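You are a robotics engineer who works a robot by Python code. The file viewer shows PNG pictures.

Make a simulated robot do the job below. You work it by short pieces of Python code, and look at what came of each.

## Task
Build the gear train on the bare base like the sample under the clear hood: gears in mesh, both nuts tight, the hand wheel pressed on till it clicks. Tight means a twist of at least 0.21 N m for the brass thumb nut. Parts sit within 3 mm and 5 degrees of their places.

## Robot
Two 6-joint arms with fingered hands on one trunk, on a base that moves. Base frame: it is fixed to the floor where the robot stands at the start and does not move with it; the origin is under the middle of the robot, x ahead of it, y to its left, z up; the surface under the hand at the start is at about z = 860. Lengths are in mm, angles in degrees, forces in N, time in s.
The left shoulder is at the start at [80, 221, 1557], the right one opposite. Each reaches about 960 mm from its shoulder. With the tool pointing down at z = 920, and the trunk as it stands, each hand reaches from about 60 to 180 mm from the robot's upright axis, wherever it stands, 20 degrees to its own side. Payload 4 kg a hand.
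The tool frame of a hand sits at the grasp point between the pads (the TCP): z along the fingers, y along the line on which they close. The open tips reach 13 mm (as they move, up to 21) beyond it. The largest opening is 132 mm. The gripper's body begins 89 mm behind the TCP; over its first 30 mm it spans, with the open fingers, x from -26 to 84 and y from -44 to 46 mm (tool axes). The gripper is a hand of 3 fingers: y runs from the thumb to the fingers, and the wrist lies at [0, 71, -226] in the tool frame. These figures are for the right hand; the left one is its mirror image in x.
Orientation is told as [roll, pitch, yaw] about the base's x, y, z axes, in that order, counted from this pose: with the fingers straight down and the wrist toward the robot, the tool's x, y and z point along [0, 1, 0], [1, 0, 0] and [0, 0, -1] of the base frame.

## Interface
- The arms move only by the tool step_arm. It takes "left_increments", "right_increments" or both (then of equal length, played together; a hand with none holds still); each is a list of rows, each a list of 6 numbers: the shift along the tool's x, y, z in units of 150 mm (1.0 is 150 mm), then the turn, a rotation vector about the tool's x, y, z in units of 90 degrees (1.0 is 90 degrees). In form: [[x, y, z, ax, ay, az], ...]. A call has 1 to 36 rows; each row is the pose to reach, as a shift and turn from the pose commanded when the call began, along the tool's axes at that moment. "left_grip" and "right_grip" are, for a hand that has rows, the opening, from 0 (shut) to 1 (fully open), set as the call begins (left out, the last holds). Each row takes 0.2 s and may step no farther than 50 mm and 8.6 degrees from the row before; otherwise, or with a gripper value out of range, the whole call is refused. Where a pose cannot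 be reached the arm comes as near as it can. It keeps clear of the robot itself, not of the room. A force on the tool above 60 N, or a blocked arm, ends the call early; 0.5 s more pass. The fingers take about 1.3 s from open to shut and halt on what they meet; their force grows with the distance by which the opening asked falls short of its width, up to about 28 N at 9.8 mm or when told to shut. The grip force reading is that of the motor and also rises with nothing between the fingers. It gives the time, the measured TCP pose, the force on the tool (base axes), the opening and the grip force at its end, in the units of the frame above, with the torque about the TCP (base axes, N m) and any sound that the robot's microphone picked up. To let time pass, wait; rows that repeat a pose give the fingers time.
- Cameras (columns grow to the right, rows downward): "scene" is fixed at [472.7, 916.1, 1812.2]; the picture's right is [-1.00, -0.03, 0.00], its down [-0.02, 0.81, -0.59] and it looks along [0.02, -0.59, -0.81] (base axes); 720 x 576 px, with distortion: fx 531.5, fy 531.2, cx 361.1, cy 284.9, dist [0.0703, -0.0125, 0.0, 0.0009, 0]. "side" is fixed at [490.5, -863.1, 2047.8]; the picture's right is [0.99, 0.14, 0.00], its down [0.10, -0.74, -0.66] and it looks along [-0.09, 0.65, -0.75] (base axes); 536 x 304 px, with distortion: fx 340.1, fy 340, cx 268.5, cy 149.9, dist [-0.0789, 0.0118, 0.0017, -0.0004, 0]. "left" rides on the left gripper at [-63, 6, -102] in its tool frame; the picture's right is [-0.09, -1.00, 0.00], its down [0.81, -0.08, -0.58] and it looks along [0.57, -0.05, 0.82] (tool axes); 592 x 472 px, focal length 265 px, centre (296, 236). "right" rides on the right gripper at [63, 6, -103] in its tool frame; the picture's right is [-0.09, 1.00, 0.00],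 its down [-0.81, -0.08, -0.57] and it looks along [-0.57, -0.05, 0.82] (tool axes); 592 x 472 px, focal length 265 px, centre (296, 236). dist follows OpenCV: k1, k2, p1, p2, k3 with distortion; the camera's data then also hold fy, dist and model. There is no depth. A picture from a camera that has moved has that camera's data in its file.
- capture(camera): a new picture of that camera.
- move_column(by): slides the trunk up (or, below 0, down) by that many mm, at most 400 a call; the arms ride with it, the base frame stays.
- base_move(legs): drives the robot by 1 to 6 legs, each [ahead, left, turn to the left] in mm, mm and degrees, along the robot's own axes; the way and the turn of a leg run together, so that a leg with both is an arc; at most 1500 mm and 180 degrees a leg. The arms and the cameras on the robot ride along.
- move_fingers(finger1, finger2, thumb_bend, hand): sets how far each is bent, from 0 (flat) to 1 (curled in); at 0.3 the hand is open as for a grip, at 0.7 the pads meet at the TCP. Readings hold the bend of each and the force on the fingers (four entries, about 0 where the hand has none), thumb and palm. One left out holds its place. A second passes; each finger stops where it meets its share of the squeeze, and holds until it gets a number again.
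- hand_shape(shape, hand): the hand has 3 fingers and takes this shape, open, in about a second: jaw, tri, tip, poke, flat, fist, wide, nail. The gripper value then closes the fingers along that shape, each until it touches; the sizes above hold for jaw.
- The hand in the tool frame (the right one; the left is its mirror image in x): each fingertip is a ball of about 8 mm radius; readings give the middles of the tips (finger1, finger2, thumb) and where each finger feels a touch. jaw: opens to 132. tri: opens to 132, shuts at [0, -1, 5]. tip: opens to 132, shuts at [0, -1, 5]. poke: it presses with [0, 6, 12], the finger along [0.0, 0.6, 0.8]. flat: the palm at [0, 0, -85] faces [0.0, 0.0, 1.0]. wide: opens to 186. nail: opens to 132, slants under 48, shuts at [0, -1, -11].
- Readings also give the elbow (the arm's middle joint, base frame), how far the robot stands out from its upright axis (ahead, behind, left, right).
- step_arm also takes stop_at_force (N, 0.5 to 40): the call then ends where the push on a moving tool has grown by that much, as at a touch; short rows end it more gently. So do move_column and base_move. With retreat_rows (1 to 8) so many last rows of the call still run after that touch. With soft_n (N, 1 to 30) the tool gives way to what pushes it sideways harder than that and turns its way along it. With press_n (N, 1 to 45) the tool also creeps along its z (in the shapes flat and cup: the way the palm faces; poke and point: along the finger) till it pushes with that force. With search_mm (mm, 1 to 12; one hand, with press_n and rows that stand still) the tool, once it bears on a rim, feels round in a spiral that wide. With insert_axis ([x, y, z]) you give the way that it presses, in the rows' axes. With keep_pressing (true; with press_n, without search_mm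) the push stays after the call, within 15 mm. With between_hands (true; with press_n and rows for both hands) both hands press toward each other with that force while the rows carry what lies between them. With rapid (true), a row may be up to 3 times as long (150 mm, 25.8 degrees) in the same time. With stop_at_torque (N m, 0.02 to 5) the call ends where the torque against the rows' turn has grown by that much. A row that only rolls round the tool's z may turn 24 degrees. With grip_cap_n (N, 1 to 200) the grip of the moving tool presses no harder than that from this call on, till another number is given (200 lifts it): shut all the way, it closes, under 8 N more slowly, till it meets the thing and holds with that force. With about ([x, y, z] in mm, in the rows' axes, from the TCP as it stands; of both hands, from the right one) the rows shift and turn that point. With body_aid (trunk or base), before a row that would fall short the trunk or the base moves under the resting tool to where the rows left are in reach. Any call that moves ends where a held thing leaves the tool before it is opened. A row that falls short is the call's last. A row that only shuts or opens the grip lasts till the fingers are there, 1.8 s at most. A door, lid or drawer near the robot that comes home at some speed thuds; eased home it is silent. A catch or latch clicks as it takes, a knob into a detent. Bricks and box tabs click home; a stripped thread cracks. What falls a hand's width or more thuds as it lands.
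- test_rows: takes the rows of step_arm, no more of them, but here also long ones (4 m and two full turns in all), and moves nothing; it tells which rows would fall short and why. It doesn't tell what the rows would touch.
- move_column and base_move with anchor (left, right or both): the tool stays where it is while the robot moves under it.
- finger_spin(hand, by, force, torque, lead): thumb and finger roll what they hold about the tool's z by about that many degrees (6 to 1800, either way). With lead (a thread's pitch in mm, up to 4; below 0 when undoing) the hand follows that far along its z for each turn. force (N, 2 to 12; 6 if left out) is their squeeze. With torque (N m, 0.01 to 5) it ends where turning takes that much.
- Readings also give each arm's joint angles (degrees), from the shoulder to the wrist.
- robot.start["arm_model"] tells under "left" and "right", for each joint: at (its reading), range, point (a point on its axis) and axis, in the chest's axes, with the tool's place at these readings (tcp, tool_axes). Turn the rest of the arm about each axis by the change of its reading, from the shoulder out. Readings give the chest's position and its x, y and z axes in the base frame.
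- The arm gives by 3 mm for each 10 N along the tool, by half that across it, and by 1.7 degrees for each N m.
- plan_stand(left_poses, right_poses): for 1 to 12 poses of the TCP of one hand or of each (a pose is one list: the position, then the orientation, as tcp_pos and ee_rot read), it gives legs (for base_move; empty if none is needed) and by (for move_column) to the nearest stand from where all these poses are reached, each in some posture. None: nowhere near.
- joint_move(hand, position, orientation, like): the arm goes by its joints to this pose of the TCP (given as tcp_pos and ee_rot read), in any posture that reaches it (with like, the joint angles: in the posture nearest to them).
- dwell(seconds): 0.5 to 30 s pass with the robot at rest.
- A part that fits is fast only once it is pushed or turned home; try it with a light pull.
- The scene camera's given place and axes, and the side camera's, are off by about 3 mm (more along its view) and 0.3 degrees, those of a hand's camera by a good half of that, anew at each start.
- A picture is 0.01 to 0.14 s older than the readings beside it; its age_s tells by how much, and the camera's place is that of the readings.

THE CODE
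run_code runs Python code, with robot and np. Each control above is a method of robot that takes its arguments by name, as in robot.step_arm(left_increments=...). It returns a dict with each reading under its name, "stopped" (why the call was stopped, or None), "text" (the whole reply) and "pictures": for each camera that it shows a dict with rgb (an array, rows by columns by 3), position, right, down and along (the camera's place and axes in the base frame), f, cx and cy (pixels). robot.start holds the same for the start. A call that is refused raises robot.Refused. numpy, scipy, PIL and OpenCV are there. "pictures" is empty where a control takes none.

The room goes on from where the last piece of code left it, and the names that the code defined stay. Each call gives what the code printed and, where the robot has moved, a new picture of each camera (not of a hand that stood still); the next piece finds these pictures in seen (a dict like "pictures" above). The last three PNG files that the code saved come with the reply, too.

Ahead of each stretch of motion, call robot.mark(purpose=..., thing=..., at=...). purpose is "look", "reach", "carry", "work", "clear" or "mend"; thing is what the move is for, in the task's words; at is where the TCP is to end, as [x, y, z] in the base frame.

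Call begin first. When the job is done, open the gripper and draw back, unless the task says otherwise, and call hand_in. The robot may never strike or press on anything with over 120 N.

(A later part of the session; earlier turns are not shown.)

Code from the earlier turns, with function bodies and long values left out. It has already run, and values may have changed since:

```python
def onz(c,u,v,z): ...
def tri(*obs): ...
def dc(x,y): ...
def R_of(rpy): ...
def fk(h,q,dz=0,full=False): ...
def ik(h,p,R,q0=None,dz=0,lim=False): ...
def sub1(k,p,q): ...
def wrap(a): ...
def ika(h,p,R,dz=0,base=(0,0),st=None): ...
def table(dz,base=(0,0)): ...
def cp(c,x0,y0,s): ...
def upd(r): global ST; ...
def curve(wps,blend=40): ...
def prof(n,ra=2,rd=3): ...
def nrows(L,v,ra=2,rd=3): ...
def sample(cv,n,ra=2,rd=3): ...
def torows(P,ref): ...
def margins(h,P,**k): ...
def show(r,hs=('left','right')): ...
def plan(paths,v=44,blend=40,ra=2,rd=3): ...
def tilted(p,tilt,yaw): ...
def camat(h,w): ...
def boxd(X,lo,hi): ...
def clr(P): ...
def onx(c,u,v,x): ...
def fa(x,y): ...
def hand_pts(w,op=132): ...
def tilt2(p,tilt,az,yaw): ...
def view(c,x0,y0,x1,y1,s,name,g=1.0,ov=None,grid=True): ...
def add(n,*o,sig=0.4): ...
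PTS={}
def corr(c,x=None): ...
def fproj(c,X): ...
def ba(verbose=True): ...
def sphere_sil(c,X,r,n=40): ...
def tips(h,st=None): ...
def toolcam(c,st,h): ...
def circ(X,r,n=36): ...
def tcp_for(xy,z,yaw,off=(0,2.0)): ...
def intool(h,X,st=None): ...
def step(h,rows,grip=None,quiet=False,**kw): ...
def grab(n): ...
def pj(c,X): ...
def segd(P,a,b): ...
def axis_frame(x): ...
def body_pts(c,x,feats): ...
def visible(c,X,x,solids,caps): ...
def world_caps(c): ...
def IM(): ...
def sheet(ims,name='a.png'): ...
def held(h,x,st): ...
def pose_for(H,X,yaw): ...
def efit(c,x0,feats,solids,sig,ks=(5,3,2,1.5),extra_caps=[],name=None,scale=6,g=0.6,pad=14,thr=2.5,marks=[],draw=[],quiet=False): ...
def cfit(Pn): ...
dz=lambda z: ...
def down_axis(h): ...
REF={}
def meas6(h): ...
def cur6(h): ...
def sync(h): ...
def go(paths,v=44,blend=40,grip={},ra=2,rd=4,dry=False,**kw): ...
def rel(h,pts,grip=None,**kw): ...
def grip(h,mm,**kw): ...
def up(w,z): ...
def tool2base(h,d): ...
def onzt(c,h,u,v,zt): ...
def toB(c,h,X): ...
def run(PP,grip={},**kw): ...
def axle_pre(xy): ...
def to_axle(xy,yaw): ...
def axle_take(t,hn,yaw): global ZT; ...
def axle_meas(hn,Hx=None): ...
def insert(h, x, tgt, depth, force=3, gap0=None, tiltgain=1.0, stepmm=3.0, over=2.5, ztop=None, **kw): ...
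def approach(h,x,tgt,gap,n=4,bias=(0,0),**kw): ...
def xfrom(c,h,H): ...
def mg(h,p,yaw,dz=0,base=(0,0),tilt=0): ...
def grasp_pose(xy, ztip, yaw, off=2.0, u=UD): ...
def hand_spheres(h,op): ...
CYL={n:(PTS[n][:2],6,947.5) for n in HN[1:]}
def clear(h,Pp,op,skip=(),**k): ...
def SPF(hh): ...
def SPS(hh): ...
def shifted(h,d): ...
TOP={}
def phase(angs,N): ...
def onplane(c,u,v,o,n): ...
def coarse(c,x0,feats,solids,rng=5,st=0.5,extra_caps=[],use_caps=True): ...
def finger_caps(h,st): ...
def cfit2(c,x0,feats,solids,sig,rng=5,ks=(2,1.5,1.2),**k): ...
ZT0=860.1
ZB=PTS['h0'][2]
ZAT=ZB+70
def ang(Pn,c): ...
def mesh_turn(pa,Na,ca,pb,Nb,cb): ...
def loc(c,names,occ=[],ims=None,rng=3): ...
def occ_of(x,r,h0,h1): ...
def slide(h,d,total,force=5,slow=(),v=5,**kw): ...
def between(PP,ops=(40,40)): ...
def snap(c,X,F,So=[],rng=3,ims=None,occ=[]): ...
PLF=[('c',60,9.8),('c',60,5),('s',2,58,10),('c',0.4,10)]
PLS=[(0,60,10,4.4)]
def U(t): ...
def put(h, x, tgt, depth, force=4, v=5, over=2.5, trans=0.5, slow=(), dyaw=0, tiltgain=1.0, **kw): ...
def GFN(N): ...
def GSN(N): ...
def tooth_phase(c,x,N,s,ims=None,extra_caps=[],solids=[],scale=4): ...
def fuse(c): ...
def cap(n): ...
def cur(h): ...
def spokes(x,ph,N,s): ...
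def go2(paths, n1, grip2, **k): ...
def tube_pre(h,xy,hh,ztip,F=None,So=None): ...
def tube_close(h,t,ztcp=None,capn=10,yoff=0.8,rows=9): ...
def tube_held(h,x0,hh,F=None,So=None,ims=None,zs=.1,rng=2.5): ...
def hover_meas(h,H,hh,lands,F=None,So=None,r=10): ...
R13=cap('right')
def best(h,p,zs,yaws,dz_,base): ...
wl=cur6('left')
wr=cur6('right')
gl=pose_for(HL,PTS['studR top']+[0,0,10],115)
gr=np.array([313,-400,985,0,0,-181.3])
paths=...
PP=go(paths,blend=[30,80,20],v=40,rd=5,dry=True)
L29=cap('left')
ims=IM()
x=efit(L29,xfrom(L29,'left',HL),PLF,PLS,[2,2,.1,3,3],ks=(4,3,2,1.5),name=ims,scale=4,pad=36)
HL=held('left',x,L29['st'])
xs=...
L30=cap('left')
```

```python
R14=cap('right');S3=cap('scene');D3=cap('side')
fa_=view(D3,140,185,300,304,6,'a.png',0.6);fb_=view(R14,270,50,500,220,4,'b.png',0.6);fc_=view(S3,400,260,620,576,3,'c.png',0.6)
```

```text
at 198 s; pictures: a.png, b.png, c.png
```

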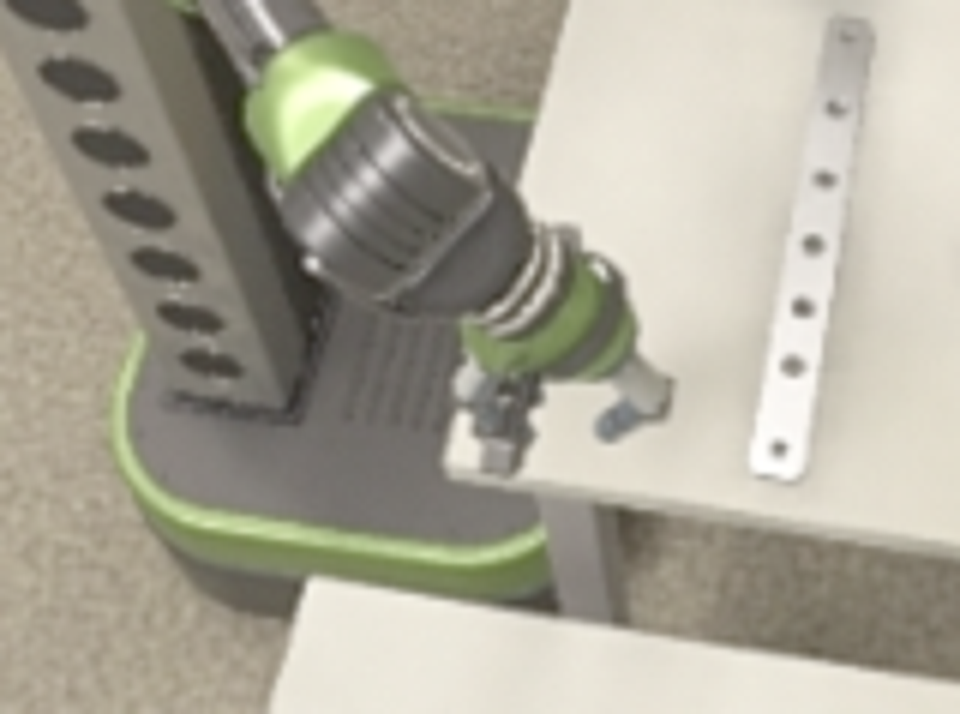

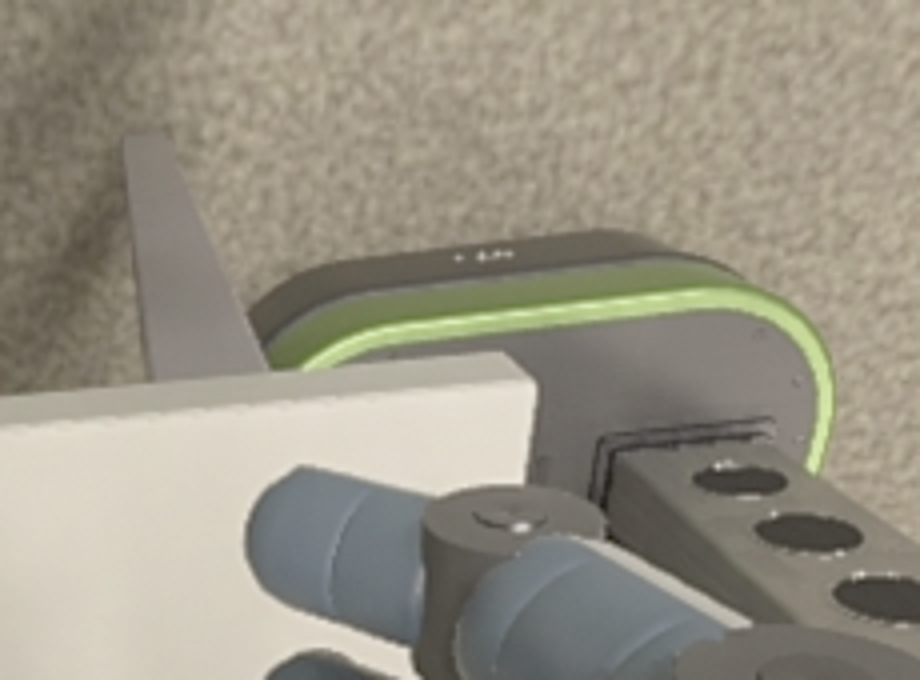

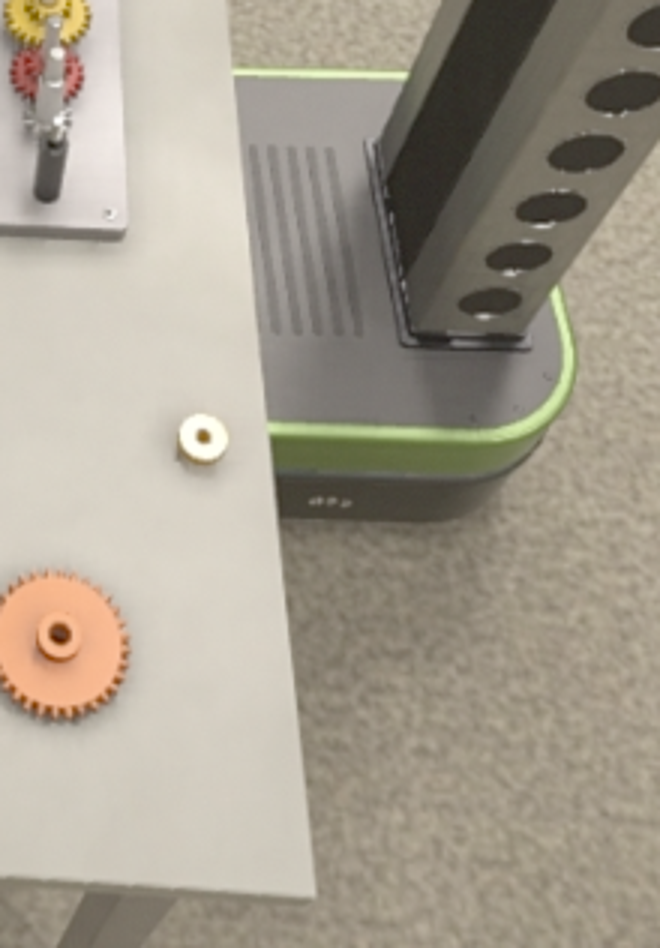

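```python
cr=corr(R14);cs=corr(S3);cd=corr(D3)
print('leg foot',onz(cr,*fb_(124,138)[1:],0),onz(cr,*fb_(170,135)[1:],0))
print('col corner',tri((cr,)+fb_(597,436)[1:],(cd,)+fa_(297,422)[1:],(cs,)+fc_(365,140)[1:]))
for z in (240,270,300):
    print(z,'left edge',onz(cs,*fc_(330,432)[1:],z),'right edge',onz(cs,*fc_(330,72)[1:],z),onz(cr,*fb_(560,305)[1:],z),'back',onz(cs,*fc_(577,350)[1:],z),'front',onz(cd,*fa_(548,535)[1:],z))
print('bottom right edge',onz(cr,*fb_(480,245)[1:],30))
print('left leg',[onz(cs,*fc_(95,895)[1:],z) for z in (700,780)],[onz(cs,*fc_(180,898)[1:],z) for z in (700,780)])
```

```text
leg foot [ 300.9 -356.4    0. ] [ 259.9 -354.1    0. ]
col corner (array([ -53. , -131.3,  258.7]), [4.1, 3.4, 1.1])
240 left edge [ 30.5 224.  240. ] right edge [ -32.8 -243.   240. ] [ -14.1 -233.2  240. ] back [-243.8  119.9  240. ] front [ 194.3 -192.6  240. ]
270 left edge [ 38.9 237.3 270. ] right edge [ -23.2 -220.8  270. ] [  -2.7 -241.4  270. ] back [-230.2  135.1  270. ] front [ 199.3 -203.7  270. ]
300 left edge [ 47.3 250.6 300. ] right edge [ -13.6 -198.7  300. ] [   8.7 -249.6  300. ] back [-216.6  150.3  300. ] front [ 204.2 -214.8  300. ]
bottom right edge [ -14.  -237.4   30. ]
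left leg [array([348.6, 737.9, 700. ]), array([357.5, 751. , 780. ])] [array([296. , 737.4, 700. ]), array([308.6, 750.6, 780. ])]
at 198 s; pictures: none, as the robot has not moved
```

```python
CYL['pil2']=(PTS['studR top'][:2],10,939)
robot.mark(purpose='clear',thing='pillar',at=[490,350,1000])
r=grip('left',32,quiet=True)
wl=cur6('left');paths={'left':[up(wl,1005),[490,350,1000,0,0,155]]}
PP=go(paths,blend=25,v=44,rd=3,dry=True);clear('left',PP['left'],48,skip=['pil2','studR'])
r=go(paths,blend=25,v=44,rd=3,grip={'left':50})
robot.mark(purpose='reach',thing='blue gear',at=[605,550,1000])
r=upd(robot.base_move(legs=[[115,200,0]]));show(r);print(r['robot x, y, heading'],r['chest position'],r['chest axes'],r['stands out'])
sync('left');sync('right')
L31=cap('left');R15=cap('right')
```

```text
left 12 margins [32, 30, 29, 29, 29, 30, 32, 34, 36, 36, 37, 37]
left clearance {'h4': 3.9}
t 203.2 stopped: None | sound: None
left [491.9, 348.9, 1000.0] [-0.1, 0.1, 154.6] F [0.3, -0.3, -0.4] T [0.02, 0.01, 0.01] w 49.3 g 0.0 ff [0.0, 0.1, 0.1, 0.0, 0.1, 0.0]
  err [ 1.9 -1.1  0.  -0.1  0.1 -0.4] tips [[-12.2, 32.9, 5.7], [11.7, 33.3, 4.8], [-0.1, -34.2, 3.8]] meanF None
t 205.7 stopped: None | sound: None
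left [606.4, 547.6, 1001.8] [-0.2, -0.2, 154.6] F [-0.6, -0.5, 0.4] T [-0.01, 0.0, 0.01] w 49.3 g 0.0 ff [0.1, 0.0, 0.0, 0.0, 0.0, 0.1]
right [428.3, -201.5, 982.8] [-0.1, -0.1, 178.8] F [0.8, -0.9, 0.2] T [-0.03, -0.01, -0.05] w 30.8 g 0.0 ff [0.0, 0.0, 0.0, 0.1, 0.1, 0.0]
[117.4, 199.1, 0.1] [117.8, 198.6, 1556.9] [[1.0, -0.0002, -0.0009], [0.0002, 1.0, 0.0005], [0.0009, -0.0005, 1.0]] [559.0, 290.0, 439.0, 490.0]
at 206 s; pictures: scene, right, left, side
```

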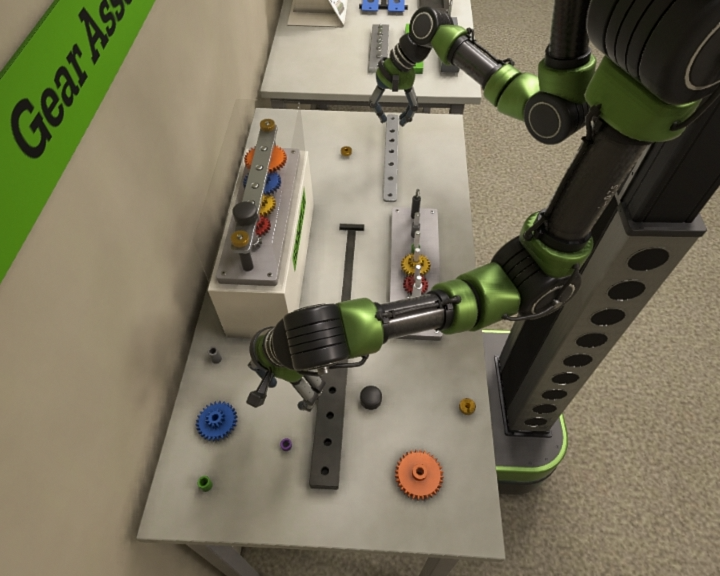

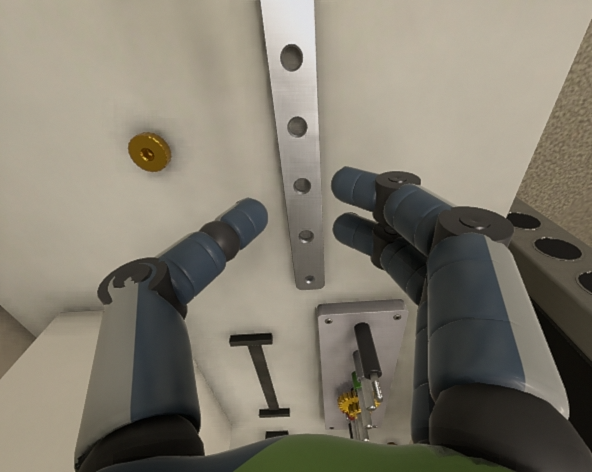

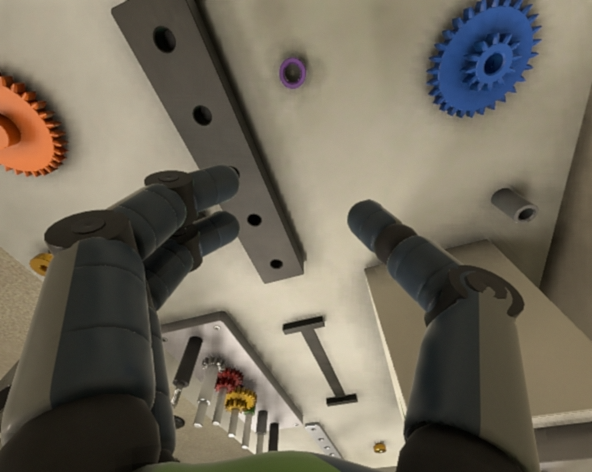

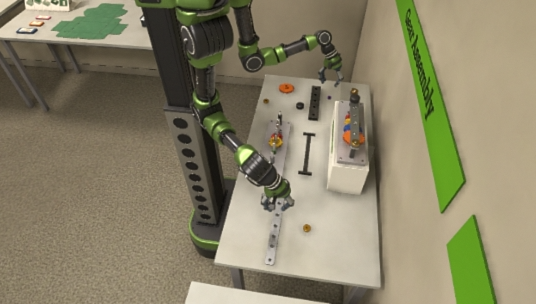

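```python
ims=IM()
o=snap(L31,PTS['purpleL'],[('c',0,9.9),('c',0,7.3)],ims=ims);print('purpleL',onz(corr(L31),*o[1:],872.1),PTS['purpleL'])
for i in (2,3,4,5):
    o=snap(R15,PTS['bridge h%d'%i],[('c',0,7.2)],ims=ims);print(i,onz(corr(R15),*o[1:],868.9)-PTS['bridge h%d'%i])
xb=cfit2(L31,np.r_[PTS['blue'][:2],ZT0,0,0],GFN(28),GSN(28),[3,3,.05,.05,.05],rng=5,name=ims,scale=4,pad=6)
xy_=cfit2(L31,np.r_[778,423,ZT0,0,0],SPF(36),SPS(36),[3,3,.05,.05,.05],rng=6,name=ims,scale=5,pad=6)
sheet(ims)
def scan(h,p,z0,z1,op,yaws,skip):
    R_=REF[h].copy()
    for y in yaws:
        a=np.r_[p[:2],z0,0,-2.5,y];b=np.r_[p[:2],z1,0,-2.5,y];REF[h]=b;s=ika(h,a[:3],R_of(a[3:]));print(y,margins(h,[a,b]),int(s[0][0][6]) if s else None,end=' ');clear(h,[a],op,skip=skip)
    REF[h]=R_
CYL['h0']=(PTS['h0'][:2],6,966);CYL['h0s']=(PTS['h0'][:2],9,938.5)
print('blue');scan('left',PTS['h3'],930,1000,42,(30,40,50,60,90,110),['h3'])
print('orange');scan('left',PTS['h4'],942,1000,36,(30,50,70,90,100),['h4'])
print('grey a1');scan('left',PTS['h1'],936,1010,24,(40,50,60,110,120),['h1'])
```

```text
purpleL [619.6 592.5 872.1] [619.4 590.7 872. ]
2 [0.4 0.  0.1]
3 [ 0.2 -2.1  0. ]
4 [ 0.3 -2.2 -0. ]
5 [ 0.6 -1.8  0. ]
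  fit [753.1, 551.18, 860.1, -0.0, 0.0] n 218 med res px 0.49
  fit [780.77, 420.37, 860.1, 0.0, -0.0] n 119 med res px 0.43
blue
30 [14, 5] 81 left clearance {'h2': 16.7}
40 [20, 11] 88 left clearance {'h2': 9.4, 'h4': 24.8}
50 [26, 17] 96 left clearance {'h2': 2.2, 'h4': 17.6}
60 [32, 23] 105 left clearance {'h2': -4.5, 'h4': 10.2}
90 [37, 27] 134 left clearance {'h2': -2.4, 'h4': -4.8}
110 [11, 8] 160 left clearance {'h2': -8.1, 'h4': 4.7}
orange
30 [16, 9] 87 left clearance {'h3': 21.0}
50 [28, 20] 103 left clearance {'h3': 8.7, 'studR': 22.8, 'pil2': 21.5}
70 [40, 32] 121 left clearance {'h3': 2.4, 'studR': 8.7, 'pil2': 11.6}
90 [29, 25] 142 left clearance {'h3': 6.1, 'studR': 2.0, 'pil2': 8.3}
100 [17, 14] 154 left clearance {'h3': 3.0, 'studR': 4.9, 'pil2': 9.6}
grey a1
40 [11, 1] 76 left clearance {'h2': 17.4, 'h0': 2.4, 'h0s': 2.0}
50 [17, 7] 84 left clearance {'h2': 11.2, 'h0': -3.9, 'h0s': -1.6}
60 [24, 14] 91 left clearance {'h2': 5.1, 'h0': -10.0, 'h0s': -3.5}
110 [29, 17] 140 left clearance {'h2': 0.6, 'h0': -11.0, 'h0s': -3.6}
120 [16, 13] 155 left clearance {'h2': 6.6, 'h0': -8.0, 'h0s': -3.1}
at 206 s; pictures: a.png
```

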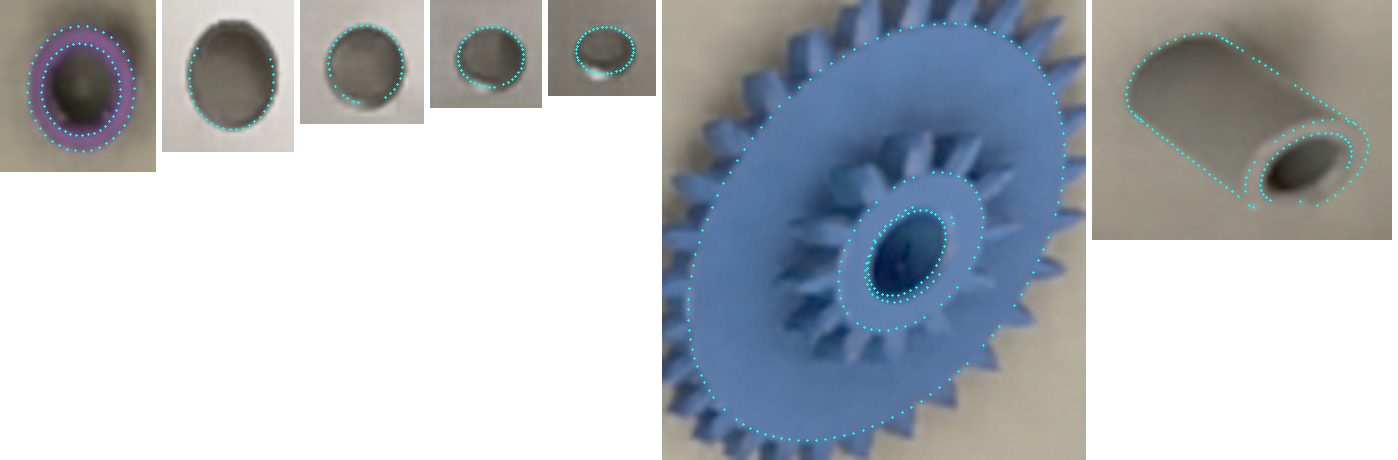

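```python
PTS['blue'][:2]=[753,550.3];PTS['greyL'][:2]=[780,421]
gl=grasp_pose(PTS['blue'],ZT0+12+14,160,1.0,U(0.03))
paths={'left':[up(gl,975),gl]}
PP=go(paths,blend=70,v=38,rd=5,dry=True);clear('left',PP['left'],44)
robot.mark(purpose='reach',thing='blue gear',at=gl[:3].tolist())
r=go(paths,blend=70,v=36,rd=6,grip={'left':43})
L32=cap('left');ims=IM()
xb=cfit2(L32,np.r_[PTS['blue'][:2],ZT0,0,0],GFN(28),GSN(28),[3,3,.6,.05,.05],rng=4,name=ims,scale=4,pad=20);sheet(ims);t=intool('left',xb[:3]+[0,0,22],L32['st']);print(t)
```

```text
left 10 margins [38, 39, 37, 36, 35, 37, 39, 36, 32, 31]
left clearance {'table': 18.6}
t 208.2 stopped: None | sound: None
left [753.8, 549.2, 889.1] [0.1, -1.3, 159.9] F [-0.1, 0.4, 0.3] T [-0.01, 0.0, 0.01] w 43.6 g 0.1 ff [0.1, 0.0, 0.0, 0.0, 0.0, 0.0]
  err [-0.3 -0.7 -1.5  0.1  0.4 -0.1] tips [[-12.1, 29.7, 4.8], [12.3, 28.4, 4.4], [-0.6, -31.0, 4.7]] meanF None
  fit [753.7, 550.15, 860.01, -0.0, -0.0] n 205 med res px 0.32
[-0.3  0.8  7. ]
at 208 s; pictures: scene, left, side, a.png
```

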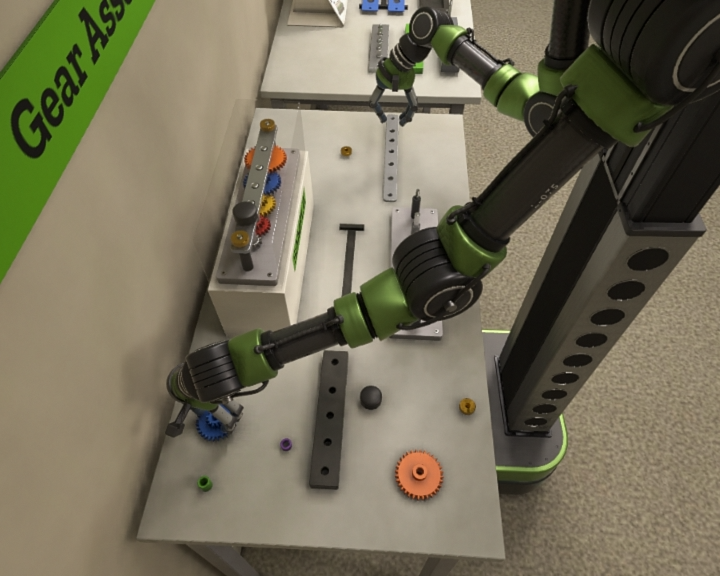

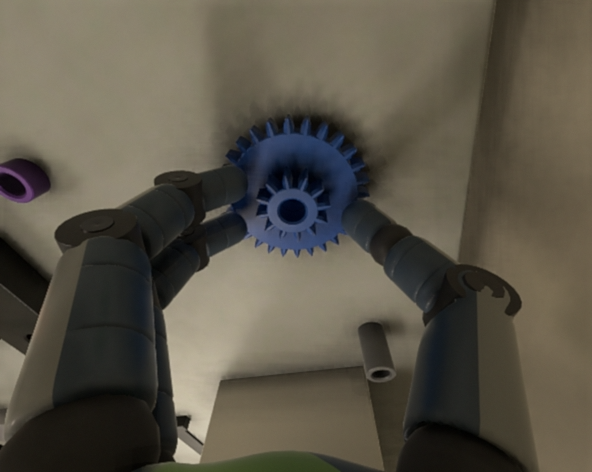

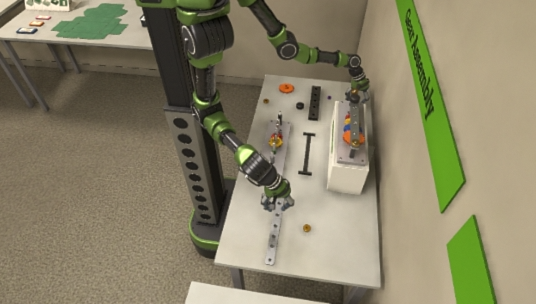

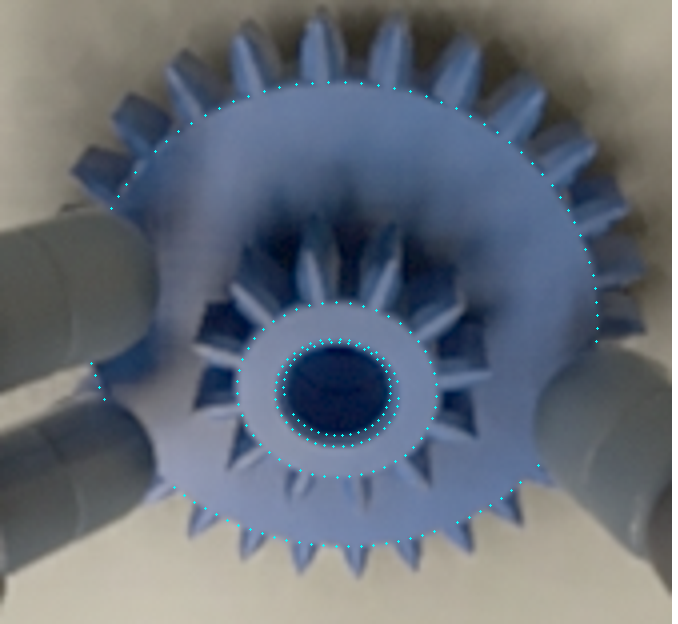

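```python
m=meas6('left');w=cur6('left')+dz(886.8-cur6('left')[2]+0.3)
r=run({'left':[w,w]},{'left':37})
r=run({'left':[cur6('left')]*8},{'left':0},grip_cap_n=16);print(r.get('left_touch'))
L33=cap('left');ims=IM()
xb=cfit2(L33,xb,GFN(28),GSN(28),[3,3,.4,2,2],rng=3,name=ims,scale=4,pad=20);HL=held('left',xb,L33['st']);print(HL[0],np.round(HL[1],3).tolist())
ph=tooth_phase(L33,xb,28,12,ims,solids=GSN(28));PHL=ph-L33['st']['left_ee_rot'][2];sheet(ims)
```

```text
t 209.1 stopped: None | sound: None
left [755.3, 549.7, 886.4] [0.1, -1.3, 159.9] F [-0.4, -0.5, 0.2] T [-0.04, -0.03, -0.04] w 33.3 g 0.1 ff [0.3, 0.0, 0.0, 0.0, 0.6, 0.0]
  err [ 1.3  0.1 -0.7  0.1  0.3 -0.1] tips [[-12.4, 24.5, 5.1], [11.8, 25.2, 5.2], [0.4, -25.1, 4.6]] meanF None
t 211.2 stopped: None | sound: None
left [755.1, 549.6, 886.2] [0.1, -1.3, 159.9] F [0.1, 0.2, 0.3] T [-0.02, 0.03, -0.02] w 26.3 g 11.6 ff [5.1, 5.6, 0.1, 0.1, 11.4, 0.0]
  err [ 0.6 -0.1 -0.6  0.   0.2 -0. ] tips [[-12.5, 17.3, 5.2], [11.7, 17.6, 5.0], [-0.6, -23.4, 3.3]] meanF [-0.06, -0.11, 0.57]
[[-11.4, 11.6, 4.5], [11.3, 12.1, 5.2], [1.2, -18.6, 4.2]]
  fit [756.17, 548.91, 860.1, -0.23, 0.5] n 194 med res px 0.33
[ 0.3 -2.2 26.3] [-0.005, 0.031, -1.0]
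  phase 1.87 quality 0.50
at 211 s; pictures: scene, left, side, a.png
```

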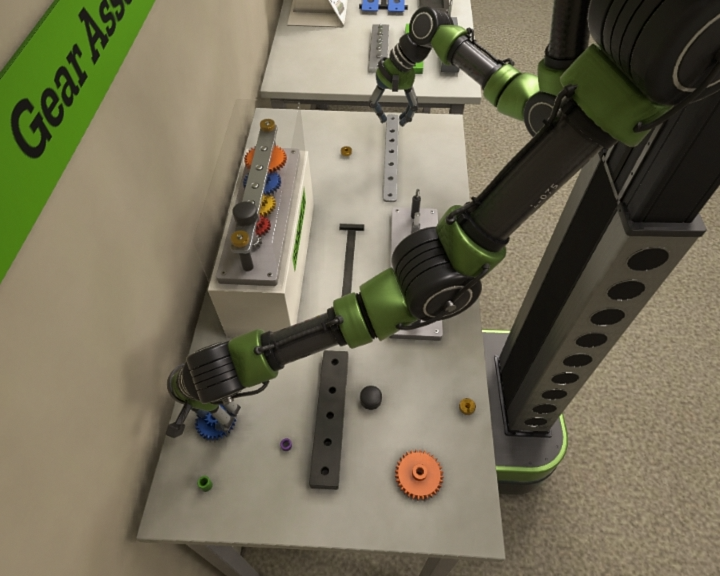

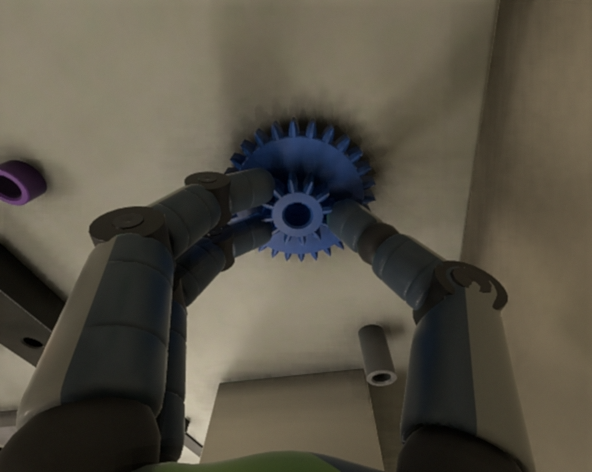

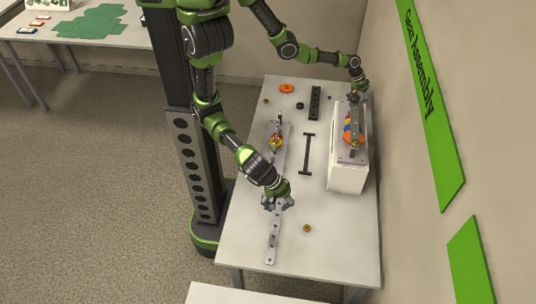

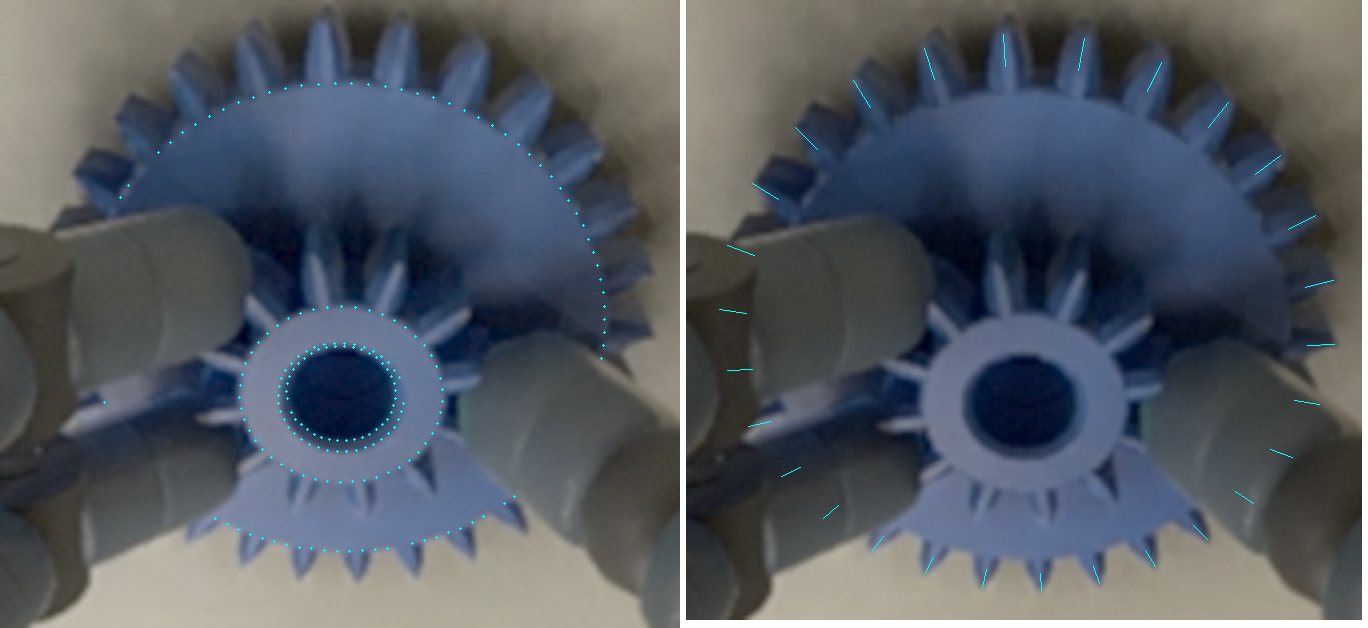

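```python
wl=cur6('left');gl=pose_for(HL,TOP['h3']+[0,0,9],41)
paths={'left':[up(wl,975)+[-20,0,0,0,0,0],[530,480,1003,0,-1.7,128],[440,270,1005,0,-1.7,75],up(gl,1003),gl]}
PP=go(paths,blend=[50,90,60,14],v=44,rd=6,dry=True);clear('left',PP['left'],28);between({'left':PP['left'],'right':[cur6('right')]*len(PP['left'])})
print(robot.test_rows(left_increments=torows(PP['left'],wl))['text']);print(PP['left'][-8:].round().tolist())
```

```text
left 23 margins [35, 38, 36, 39, 38, 33, 28, 24, 21, 20, 19, 18, 17, 16, 16, 15, 14, 13, 12, 12, 11, 13, 14]
left clearance {'table': 18.4}
between hands 235
every row is in reach
left fingertips at the last pose, as now bent (base frame): [[397.0, 150.0, 980.0], [381.0, 168.0, 980.0], [358.0, 132.0, 981.0]]
[[427.0, 245.0, 1005.0, -0.0, -2.0, 68.0], [413.0, 219.0, 1004.0, -0.0, -2.0, 61.0], [401.0, 196.0, 1004.0, -0.0, -2.0, 54.0], [391.0, 177.0, 1003.0, -0.0, -2.0, 49.0], [383.0, 162.0, 1003.0, -0.0, -2.0, 45.0], [377.0, 151.0, 1001.0, -0.0, -2.0, 42.0], [375.0, 148.0, 990.0, -0.0, -2.0, 41.0], [375.0, 148.0, 984.0, -0.0, -2.0, 41.0]]
at 211 s; pictures: scene, side
```

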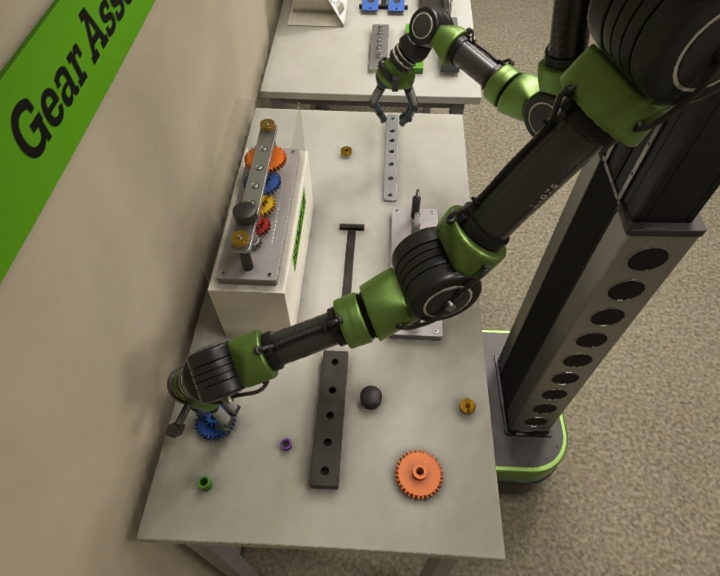

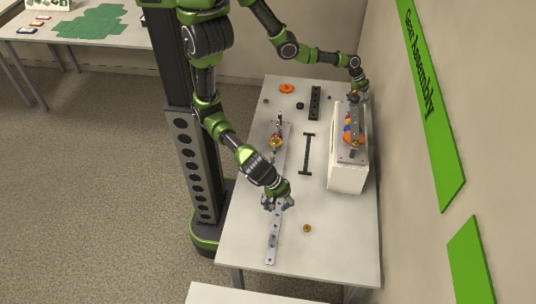

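```python
robot.mark(purpose='carry',thing='blue gear',at=gl[:3].tolist())
r=go(paths,blend=[50,90,60,14],v=42,ra=4,rd=6)
L34=cap('left');ims=IM()
xg=cfit2(L34,xfrom(L34,'left',HL),GFN(28),GSN(28),[2,2,.3,2,2],rng=1.5,name=ims,scale=3,pad=12);HL=held('left',xg,L34['st']);print(HL[0],np.round(HL[1],3).tolist())
phb=tooth_phase(L34,xg,28,12,ims,solids=GSN(28),scale=3);sheet(ims,'b.png')
oc=occ_of(xg,37,5,8)+occ_of(xg,25,5,8)+occ_of(xg,17,5,20);ims=IM()
off=loc(L34,['h4','studR','h1'],oc,ims);sheet(ims)
```

```text
t 216.8 stopped: None | sound: None
left [374.8, 146.8, 983.8] [0.0, -1.6, 41.2] F [-0.2, 0.2, -1.4] T [-0.03, 0.0, -0.03] w 25.4 g 11.2 ff [5.3, 5.1, 0.1, 0.0, 11.4, 0.0]
  err [-0.5 -0.9 -0.1  0.3  0.2  0.2] tips [[-12.2, 16.2, 4.3], [11.9, 15.9, 4.6], [0.2, -24.3, 3.4]] meanF None
  fit [374.22, 144.97, 958.17, -1.55, -1.57] n 178 med res px 0.38
[-0.2 -2.1 26.3] [-0.003, -0.01, -1.0]
  phase -1.28 quality 0.46
   h4 [-0.23, 0.21]
   studR [-0.26, -0.64]
code67:10: RuntimeWarning: Mean of empty slice.
  s=np.sqrt(np.linalg.norm(G,axis=1)).mean()
numpy/_core/_methods.py:144: RuntimeWarning: invalid value encountered in scalar divide
  ret = ret.dtype.type(ret / rcount)
   h1 failed 'NoneType' object does not support item assignment
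at 217 s; pictures: scene, left, side, b.png, a.png
```

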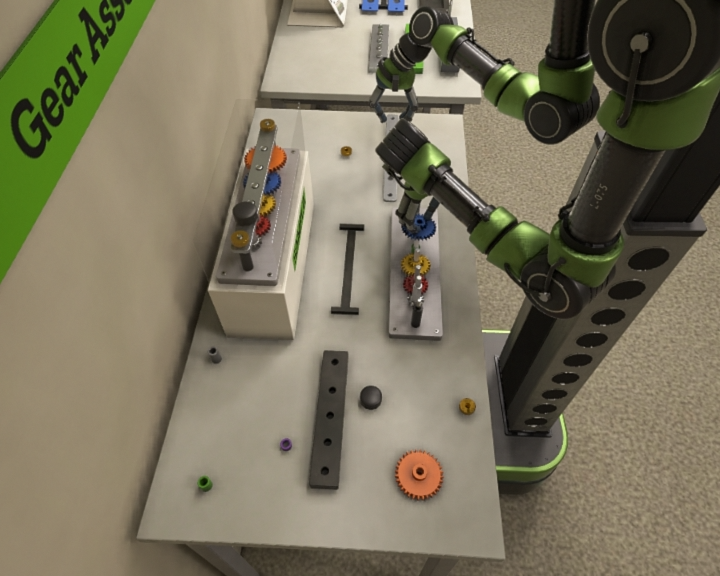

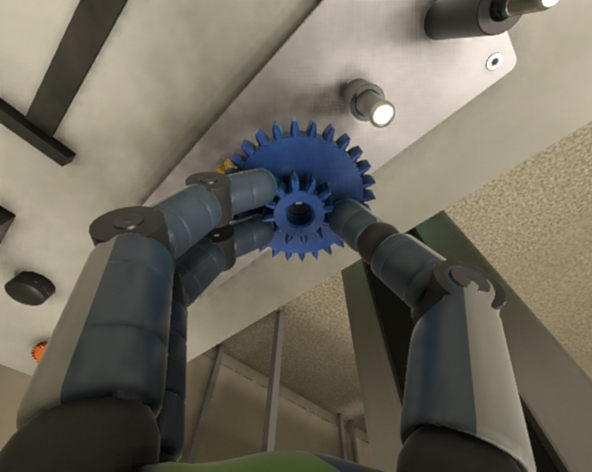

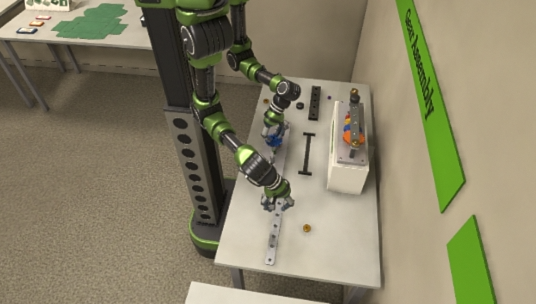

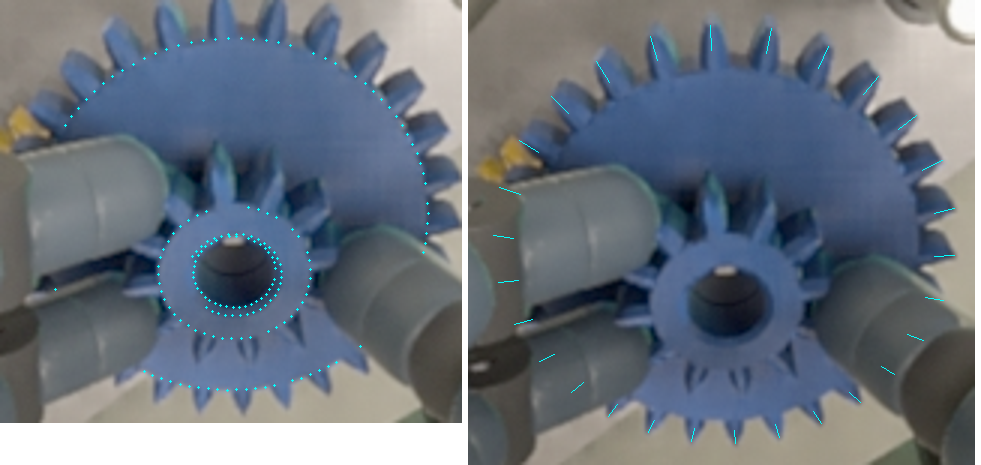

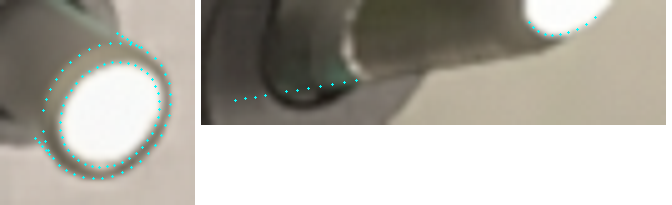

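```python
f1=view(L34,215,110,390,270,6,'a.png',0.55)
f2=view(R13,0,0,200,150,6,'b.png',0.7)
f3=view(L29,20,0,200,80,6,'c.png',0.7)
```

```text
at 217 s; pictures: a.png, b.png, c.png
```

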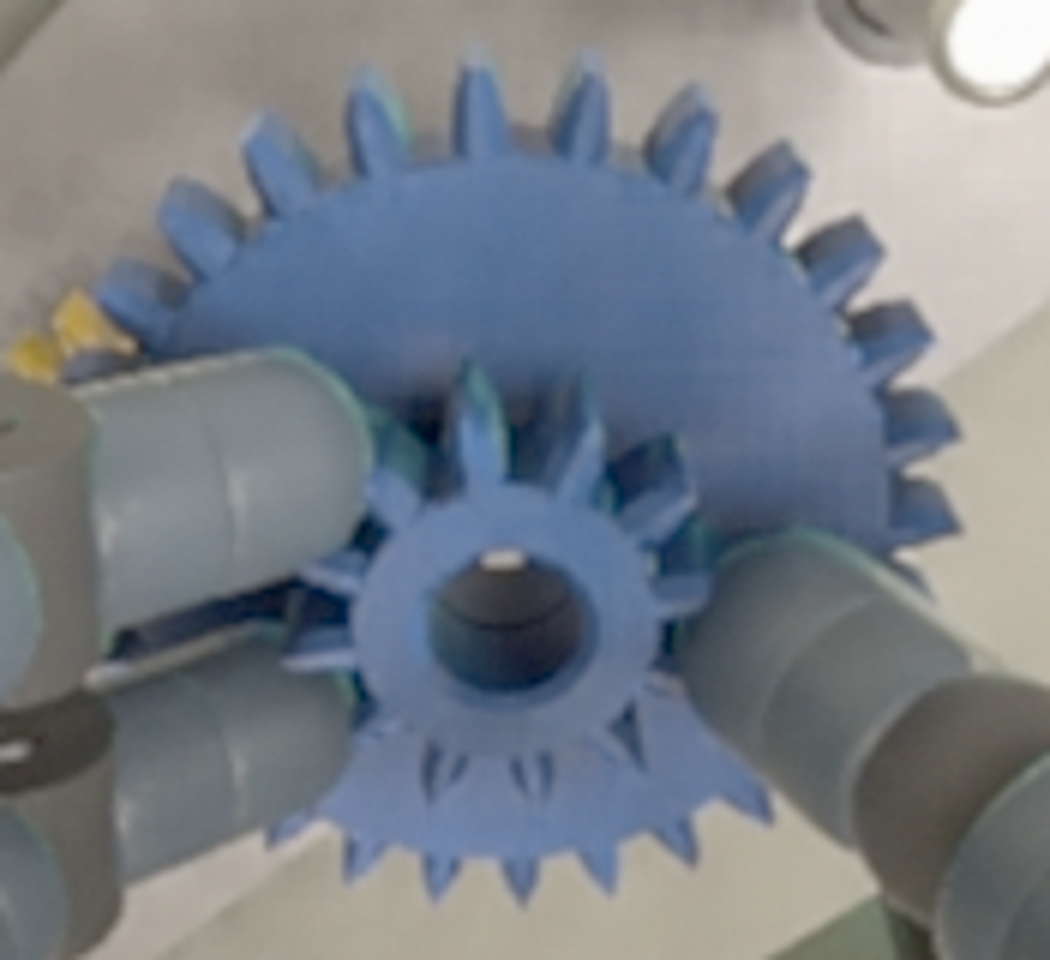

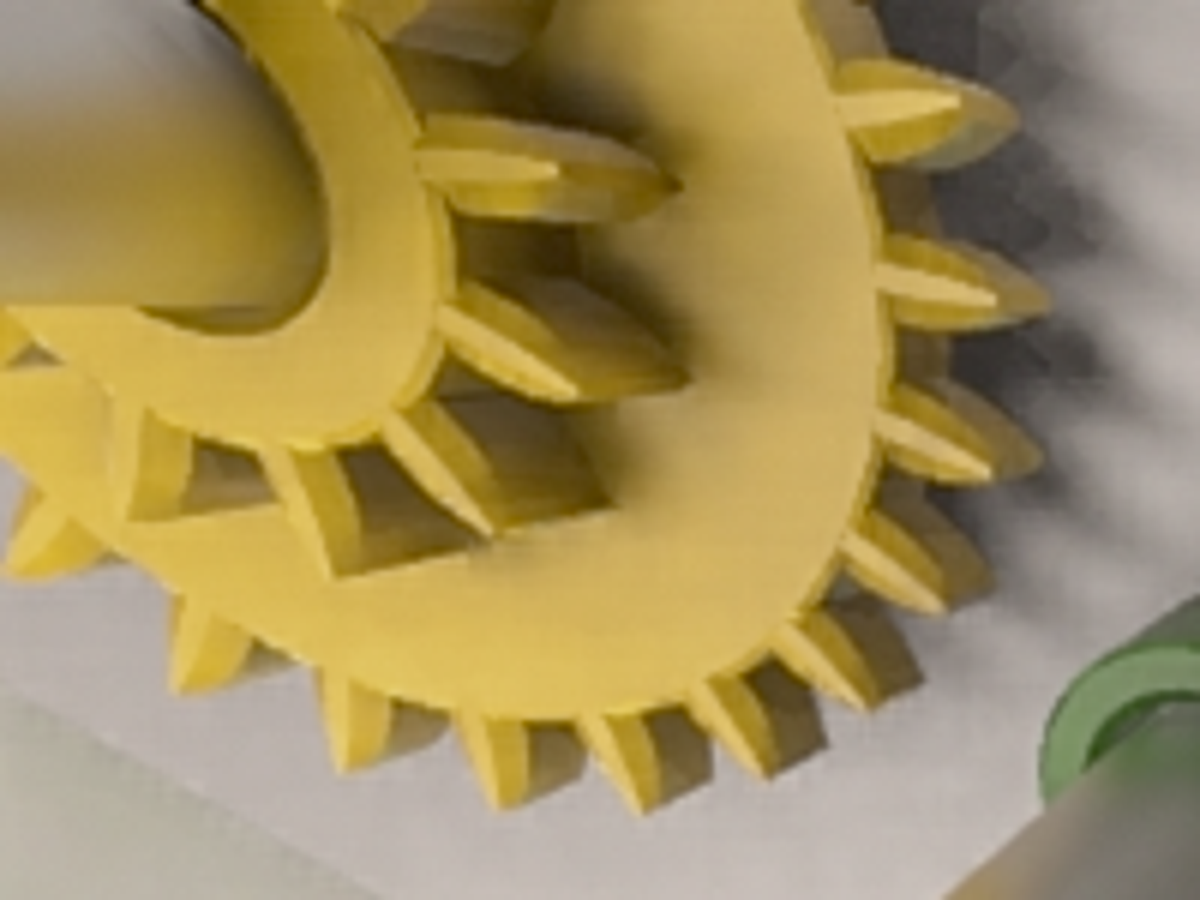

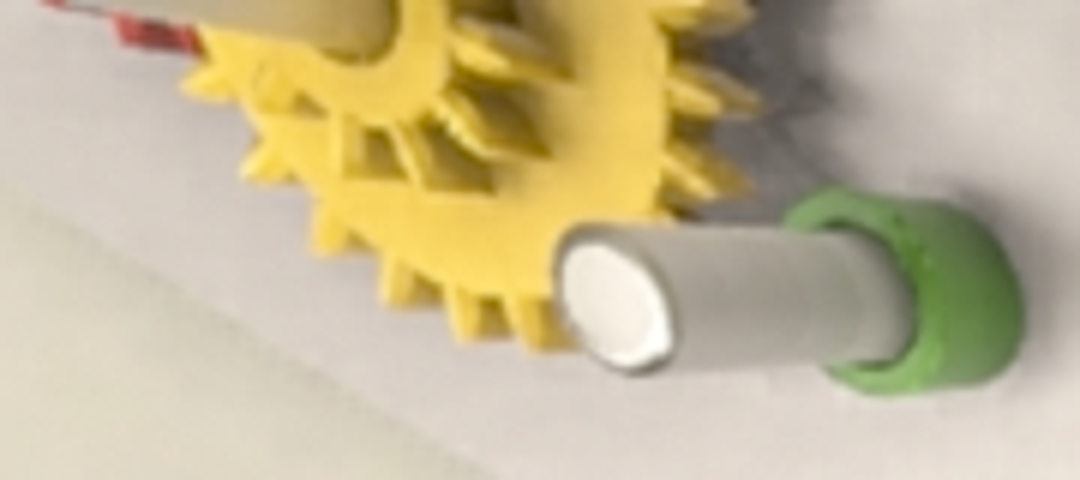

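```python
ims=IM()
xg=efit(L34,xg,[('c',24,11.45,48),('c',12,31.5,112)],GSN(28),[2,2,.3,3,3],ks=(2,1.5,1.2),marks=[(24,)+f1(507,622)[1:]+(0.3,)],name=ims,scale=4,pad=14,draw=[('c',0.8,37.2,100),('c',24,7.1)]);HL=held('left',xg,L34['st']);print(HL[0],np.round(HL[1],3).tolist());sheet(ims)
o,a,b,u=axis_frame(xg);cc=corr(L34)
tg=np.array([onplane(cc,*f1(*q)[1:],o+12*u,u) for q in [(437,903),(523,905),(612,892),(695,862),(770,822),(350,883),(960,437),(960,533)]]);pb=phase(ang(tg,o+12*u),28);print(pb,np.hypot(*(tg-o-12*u)[:,:2].T))
tp=np.array([onz(corr(R13),*f2(*q)[1:],ZB+36) for q in [(558,170),(578,395),(493,533),(335,575),(127,518)]]);cen,rr=cfit(tp);print(cen,rr);pa=phase(ang(tp,cen),12);print(pa,phase(ang(tp,PTS['h2']),12))
tp=np.array([onz(corr(L29),*f3(*q)[1:],ZB+36) for q in [(505,65),(490,150),(420,188),(340,178)]]);print(phase(ang(tp,PTS['h2'][:2]+[0.6,1.2]),12))
tn=mesh_turn(pa[0],12,PTS['h2'],pb[0],28,PTS['h3']);print('turn',tn,xg,TOP['h3'])
```

```text
fit [374.35, 145.02, 958.01, -1.1, -2.81] n 99 med res px 0.48
[-0.3 -2.  26.5] [-0.024, -0.019, -1.0]
(np.float64(-1.5981219116788643), np.float64(0.9595259096761948)) [37.1 37.  37.  36.8 36.9 36.8 37.  37.2]
[376.2 197.8] 17.560382404834236
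(np.float64(6.731678848532366), np.float64(0.997606281137782)) (np.float64(6.047234485366364), np.float64(0.9285261730783625))
(np.float64(9.873720018888983), np.float64(0.9210621641823759))
turn 2.9266800373091115 [374.3 145.  958.   -1.1  -2.8] [374.2 146.9 948.5]
at 217 s; pictures: a.png
```

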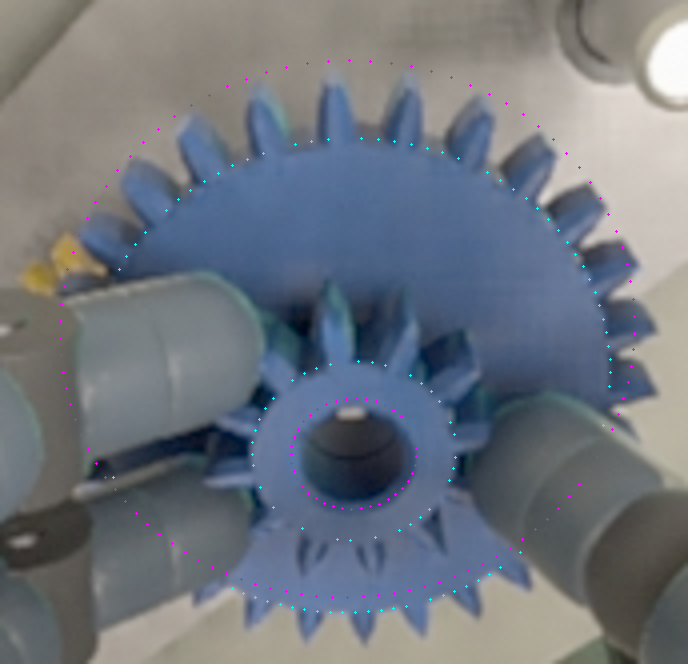

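```python
robot.mark(purpose='carry',thing='blue gear',at=[374.8,148.5,928.5])
r=put('left',xg,TOP['h3']+[-0.2,0,0],ZAT-ZB-24,force=5,dyaw=2.5,slow=(34,),trans=0)
print(r['text'][:900])
c=cap('left');print(xfrom(c,'left',HL))
```

```text
shift [ 0.   3.2 -0.1 -1.4  2.7  2.5] gap 9.5 expect z 928.2 16
t 220.9 stopped: stopped in row 16 (left hand): the force on the tool changed by as much as was asked; the commanded pose now lies on the row's line, as far along as the tool got | sound: None
left [375.3, 148.9, 929.0] [-1.3, 0.9, 43.5] F [0.0, -0.1, -0.3] T [0.0, 0.02, -0.01] w 24.9 g 15.7 ff [8.0, 6.9, 0.0, 0.0, 16.5, 0.0]
  err [ 0.2 -1.7  3.3  0.3 -0.1 -0.1] tips [[-12.2, 16.2, 4.3], [11.9, 15.9, 4.6], [0.3, -23.8, 4.4]] meanF None
time_s: 220.9
left_tcp_pos: [375.3, 148.9, 929.0]
left_ee_rot: [-1.3, 0.9, 43.5]
left_contact_force: [0.0, -0.1, -0.3]
left_ft_torque: [0.0, 0.02, -0.01]
left_grip_width: 24.9
left_grasp_force: 15.7
left_shape: tip
left_bend: [0.65, 0.65, 0.6]
left_finger forces: [8.0, 6.9, 0.0, 0.0, 16.5, 0.0]
left_fingertips: [[-12.2, 16.2, 4.3], [11.9, 15.9, 4.6], [0.3, -23.8, 4.4]]
left_touch: [[-11.2, 10.5, 4.2], [10.8, 10.8, 5.3], [-0.1, -19.1, 3.7]]
left_joint angles: [-43.3, -10.2, 0.0, 102.0, 40.8, -92.5, 87.9]
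left_elbow: [175.2, 438.3, 1184.2]
right_tcp_pos: [430.0, -201.3, 982.5]
right_ee_rot: [-0.1, -0.1, 178.8]
right_contact_force: [0.4, 0.2, -0.1]
right_ft_torque: [-0.02, -0.01, -0.04]
right_grip_width: 30.8
right_grasp_force: 0.0
right_shape: jaw
right_bend: [0.61, 0.61, 0.61]
right_finger forces: [0.1, 0.1, 0.0, 0.0, 0.1, 0.0]
right_fingertips: [[11.8, 23.0, 5.0], [-11.4, 22.9, 5.5], [0.
[373.8 146.3 902.8  -0.1  -0.2]
at 221 s; pictures: scene, left, side
```

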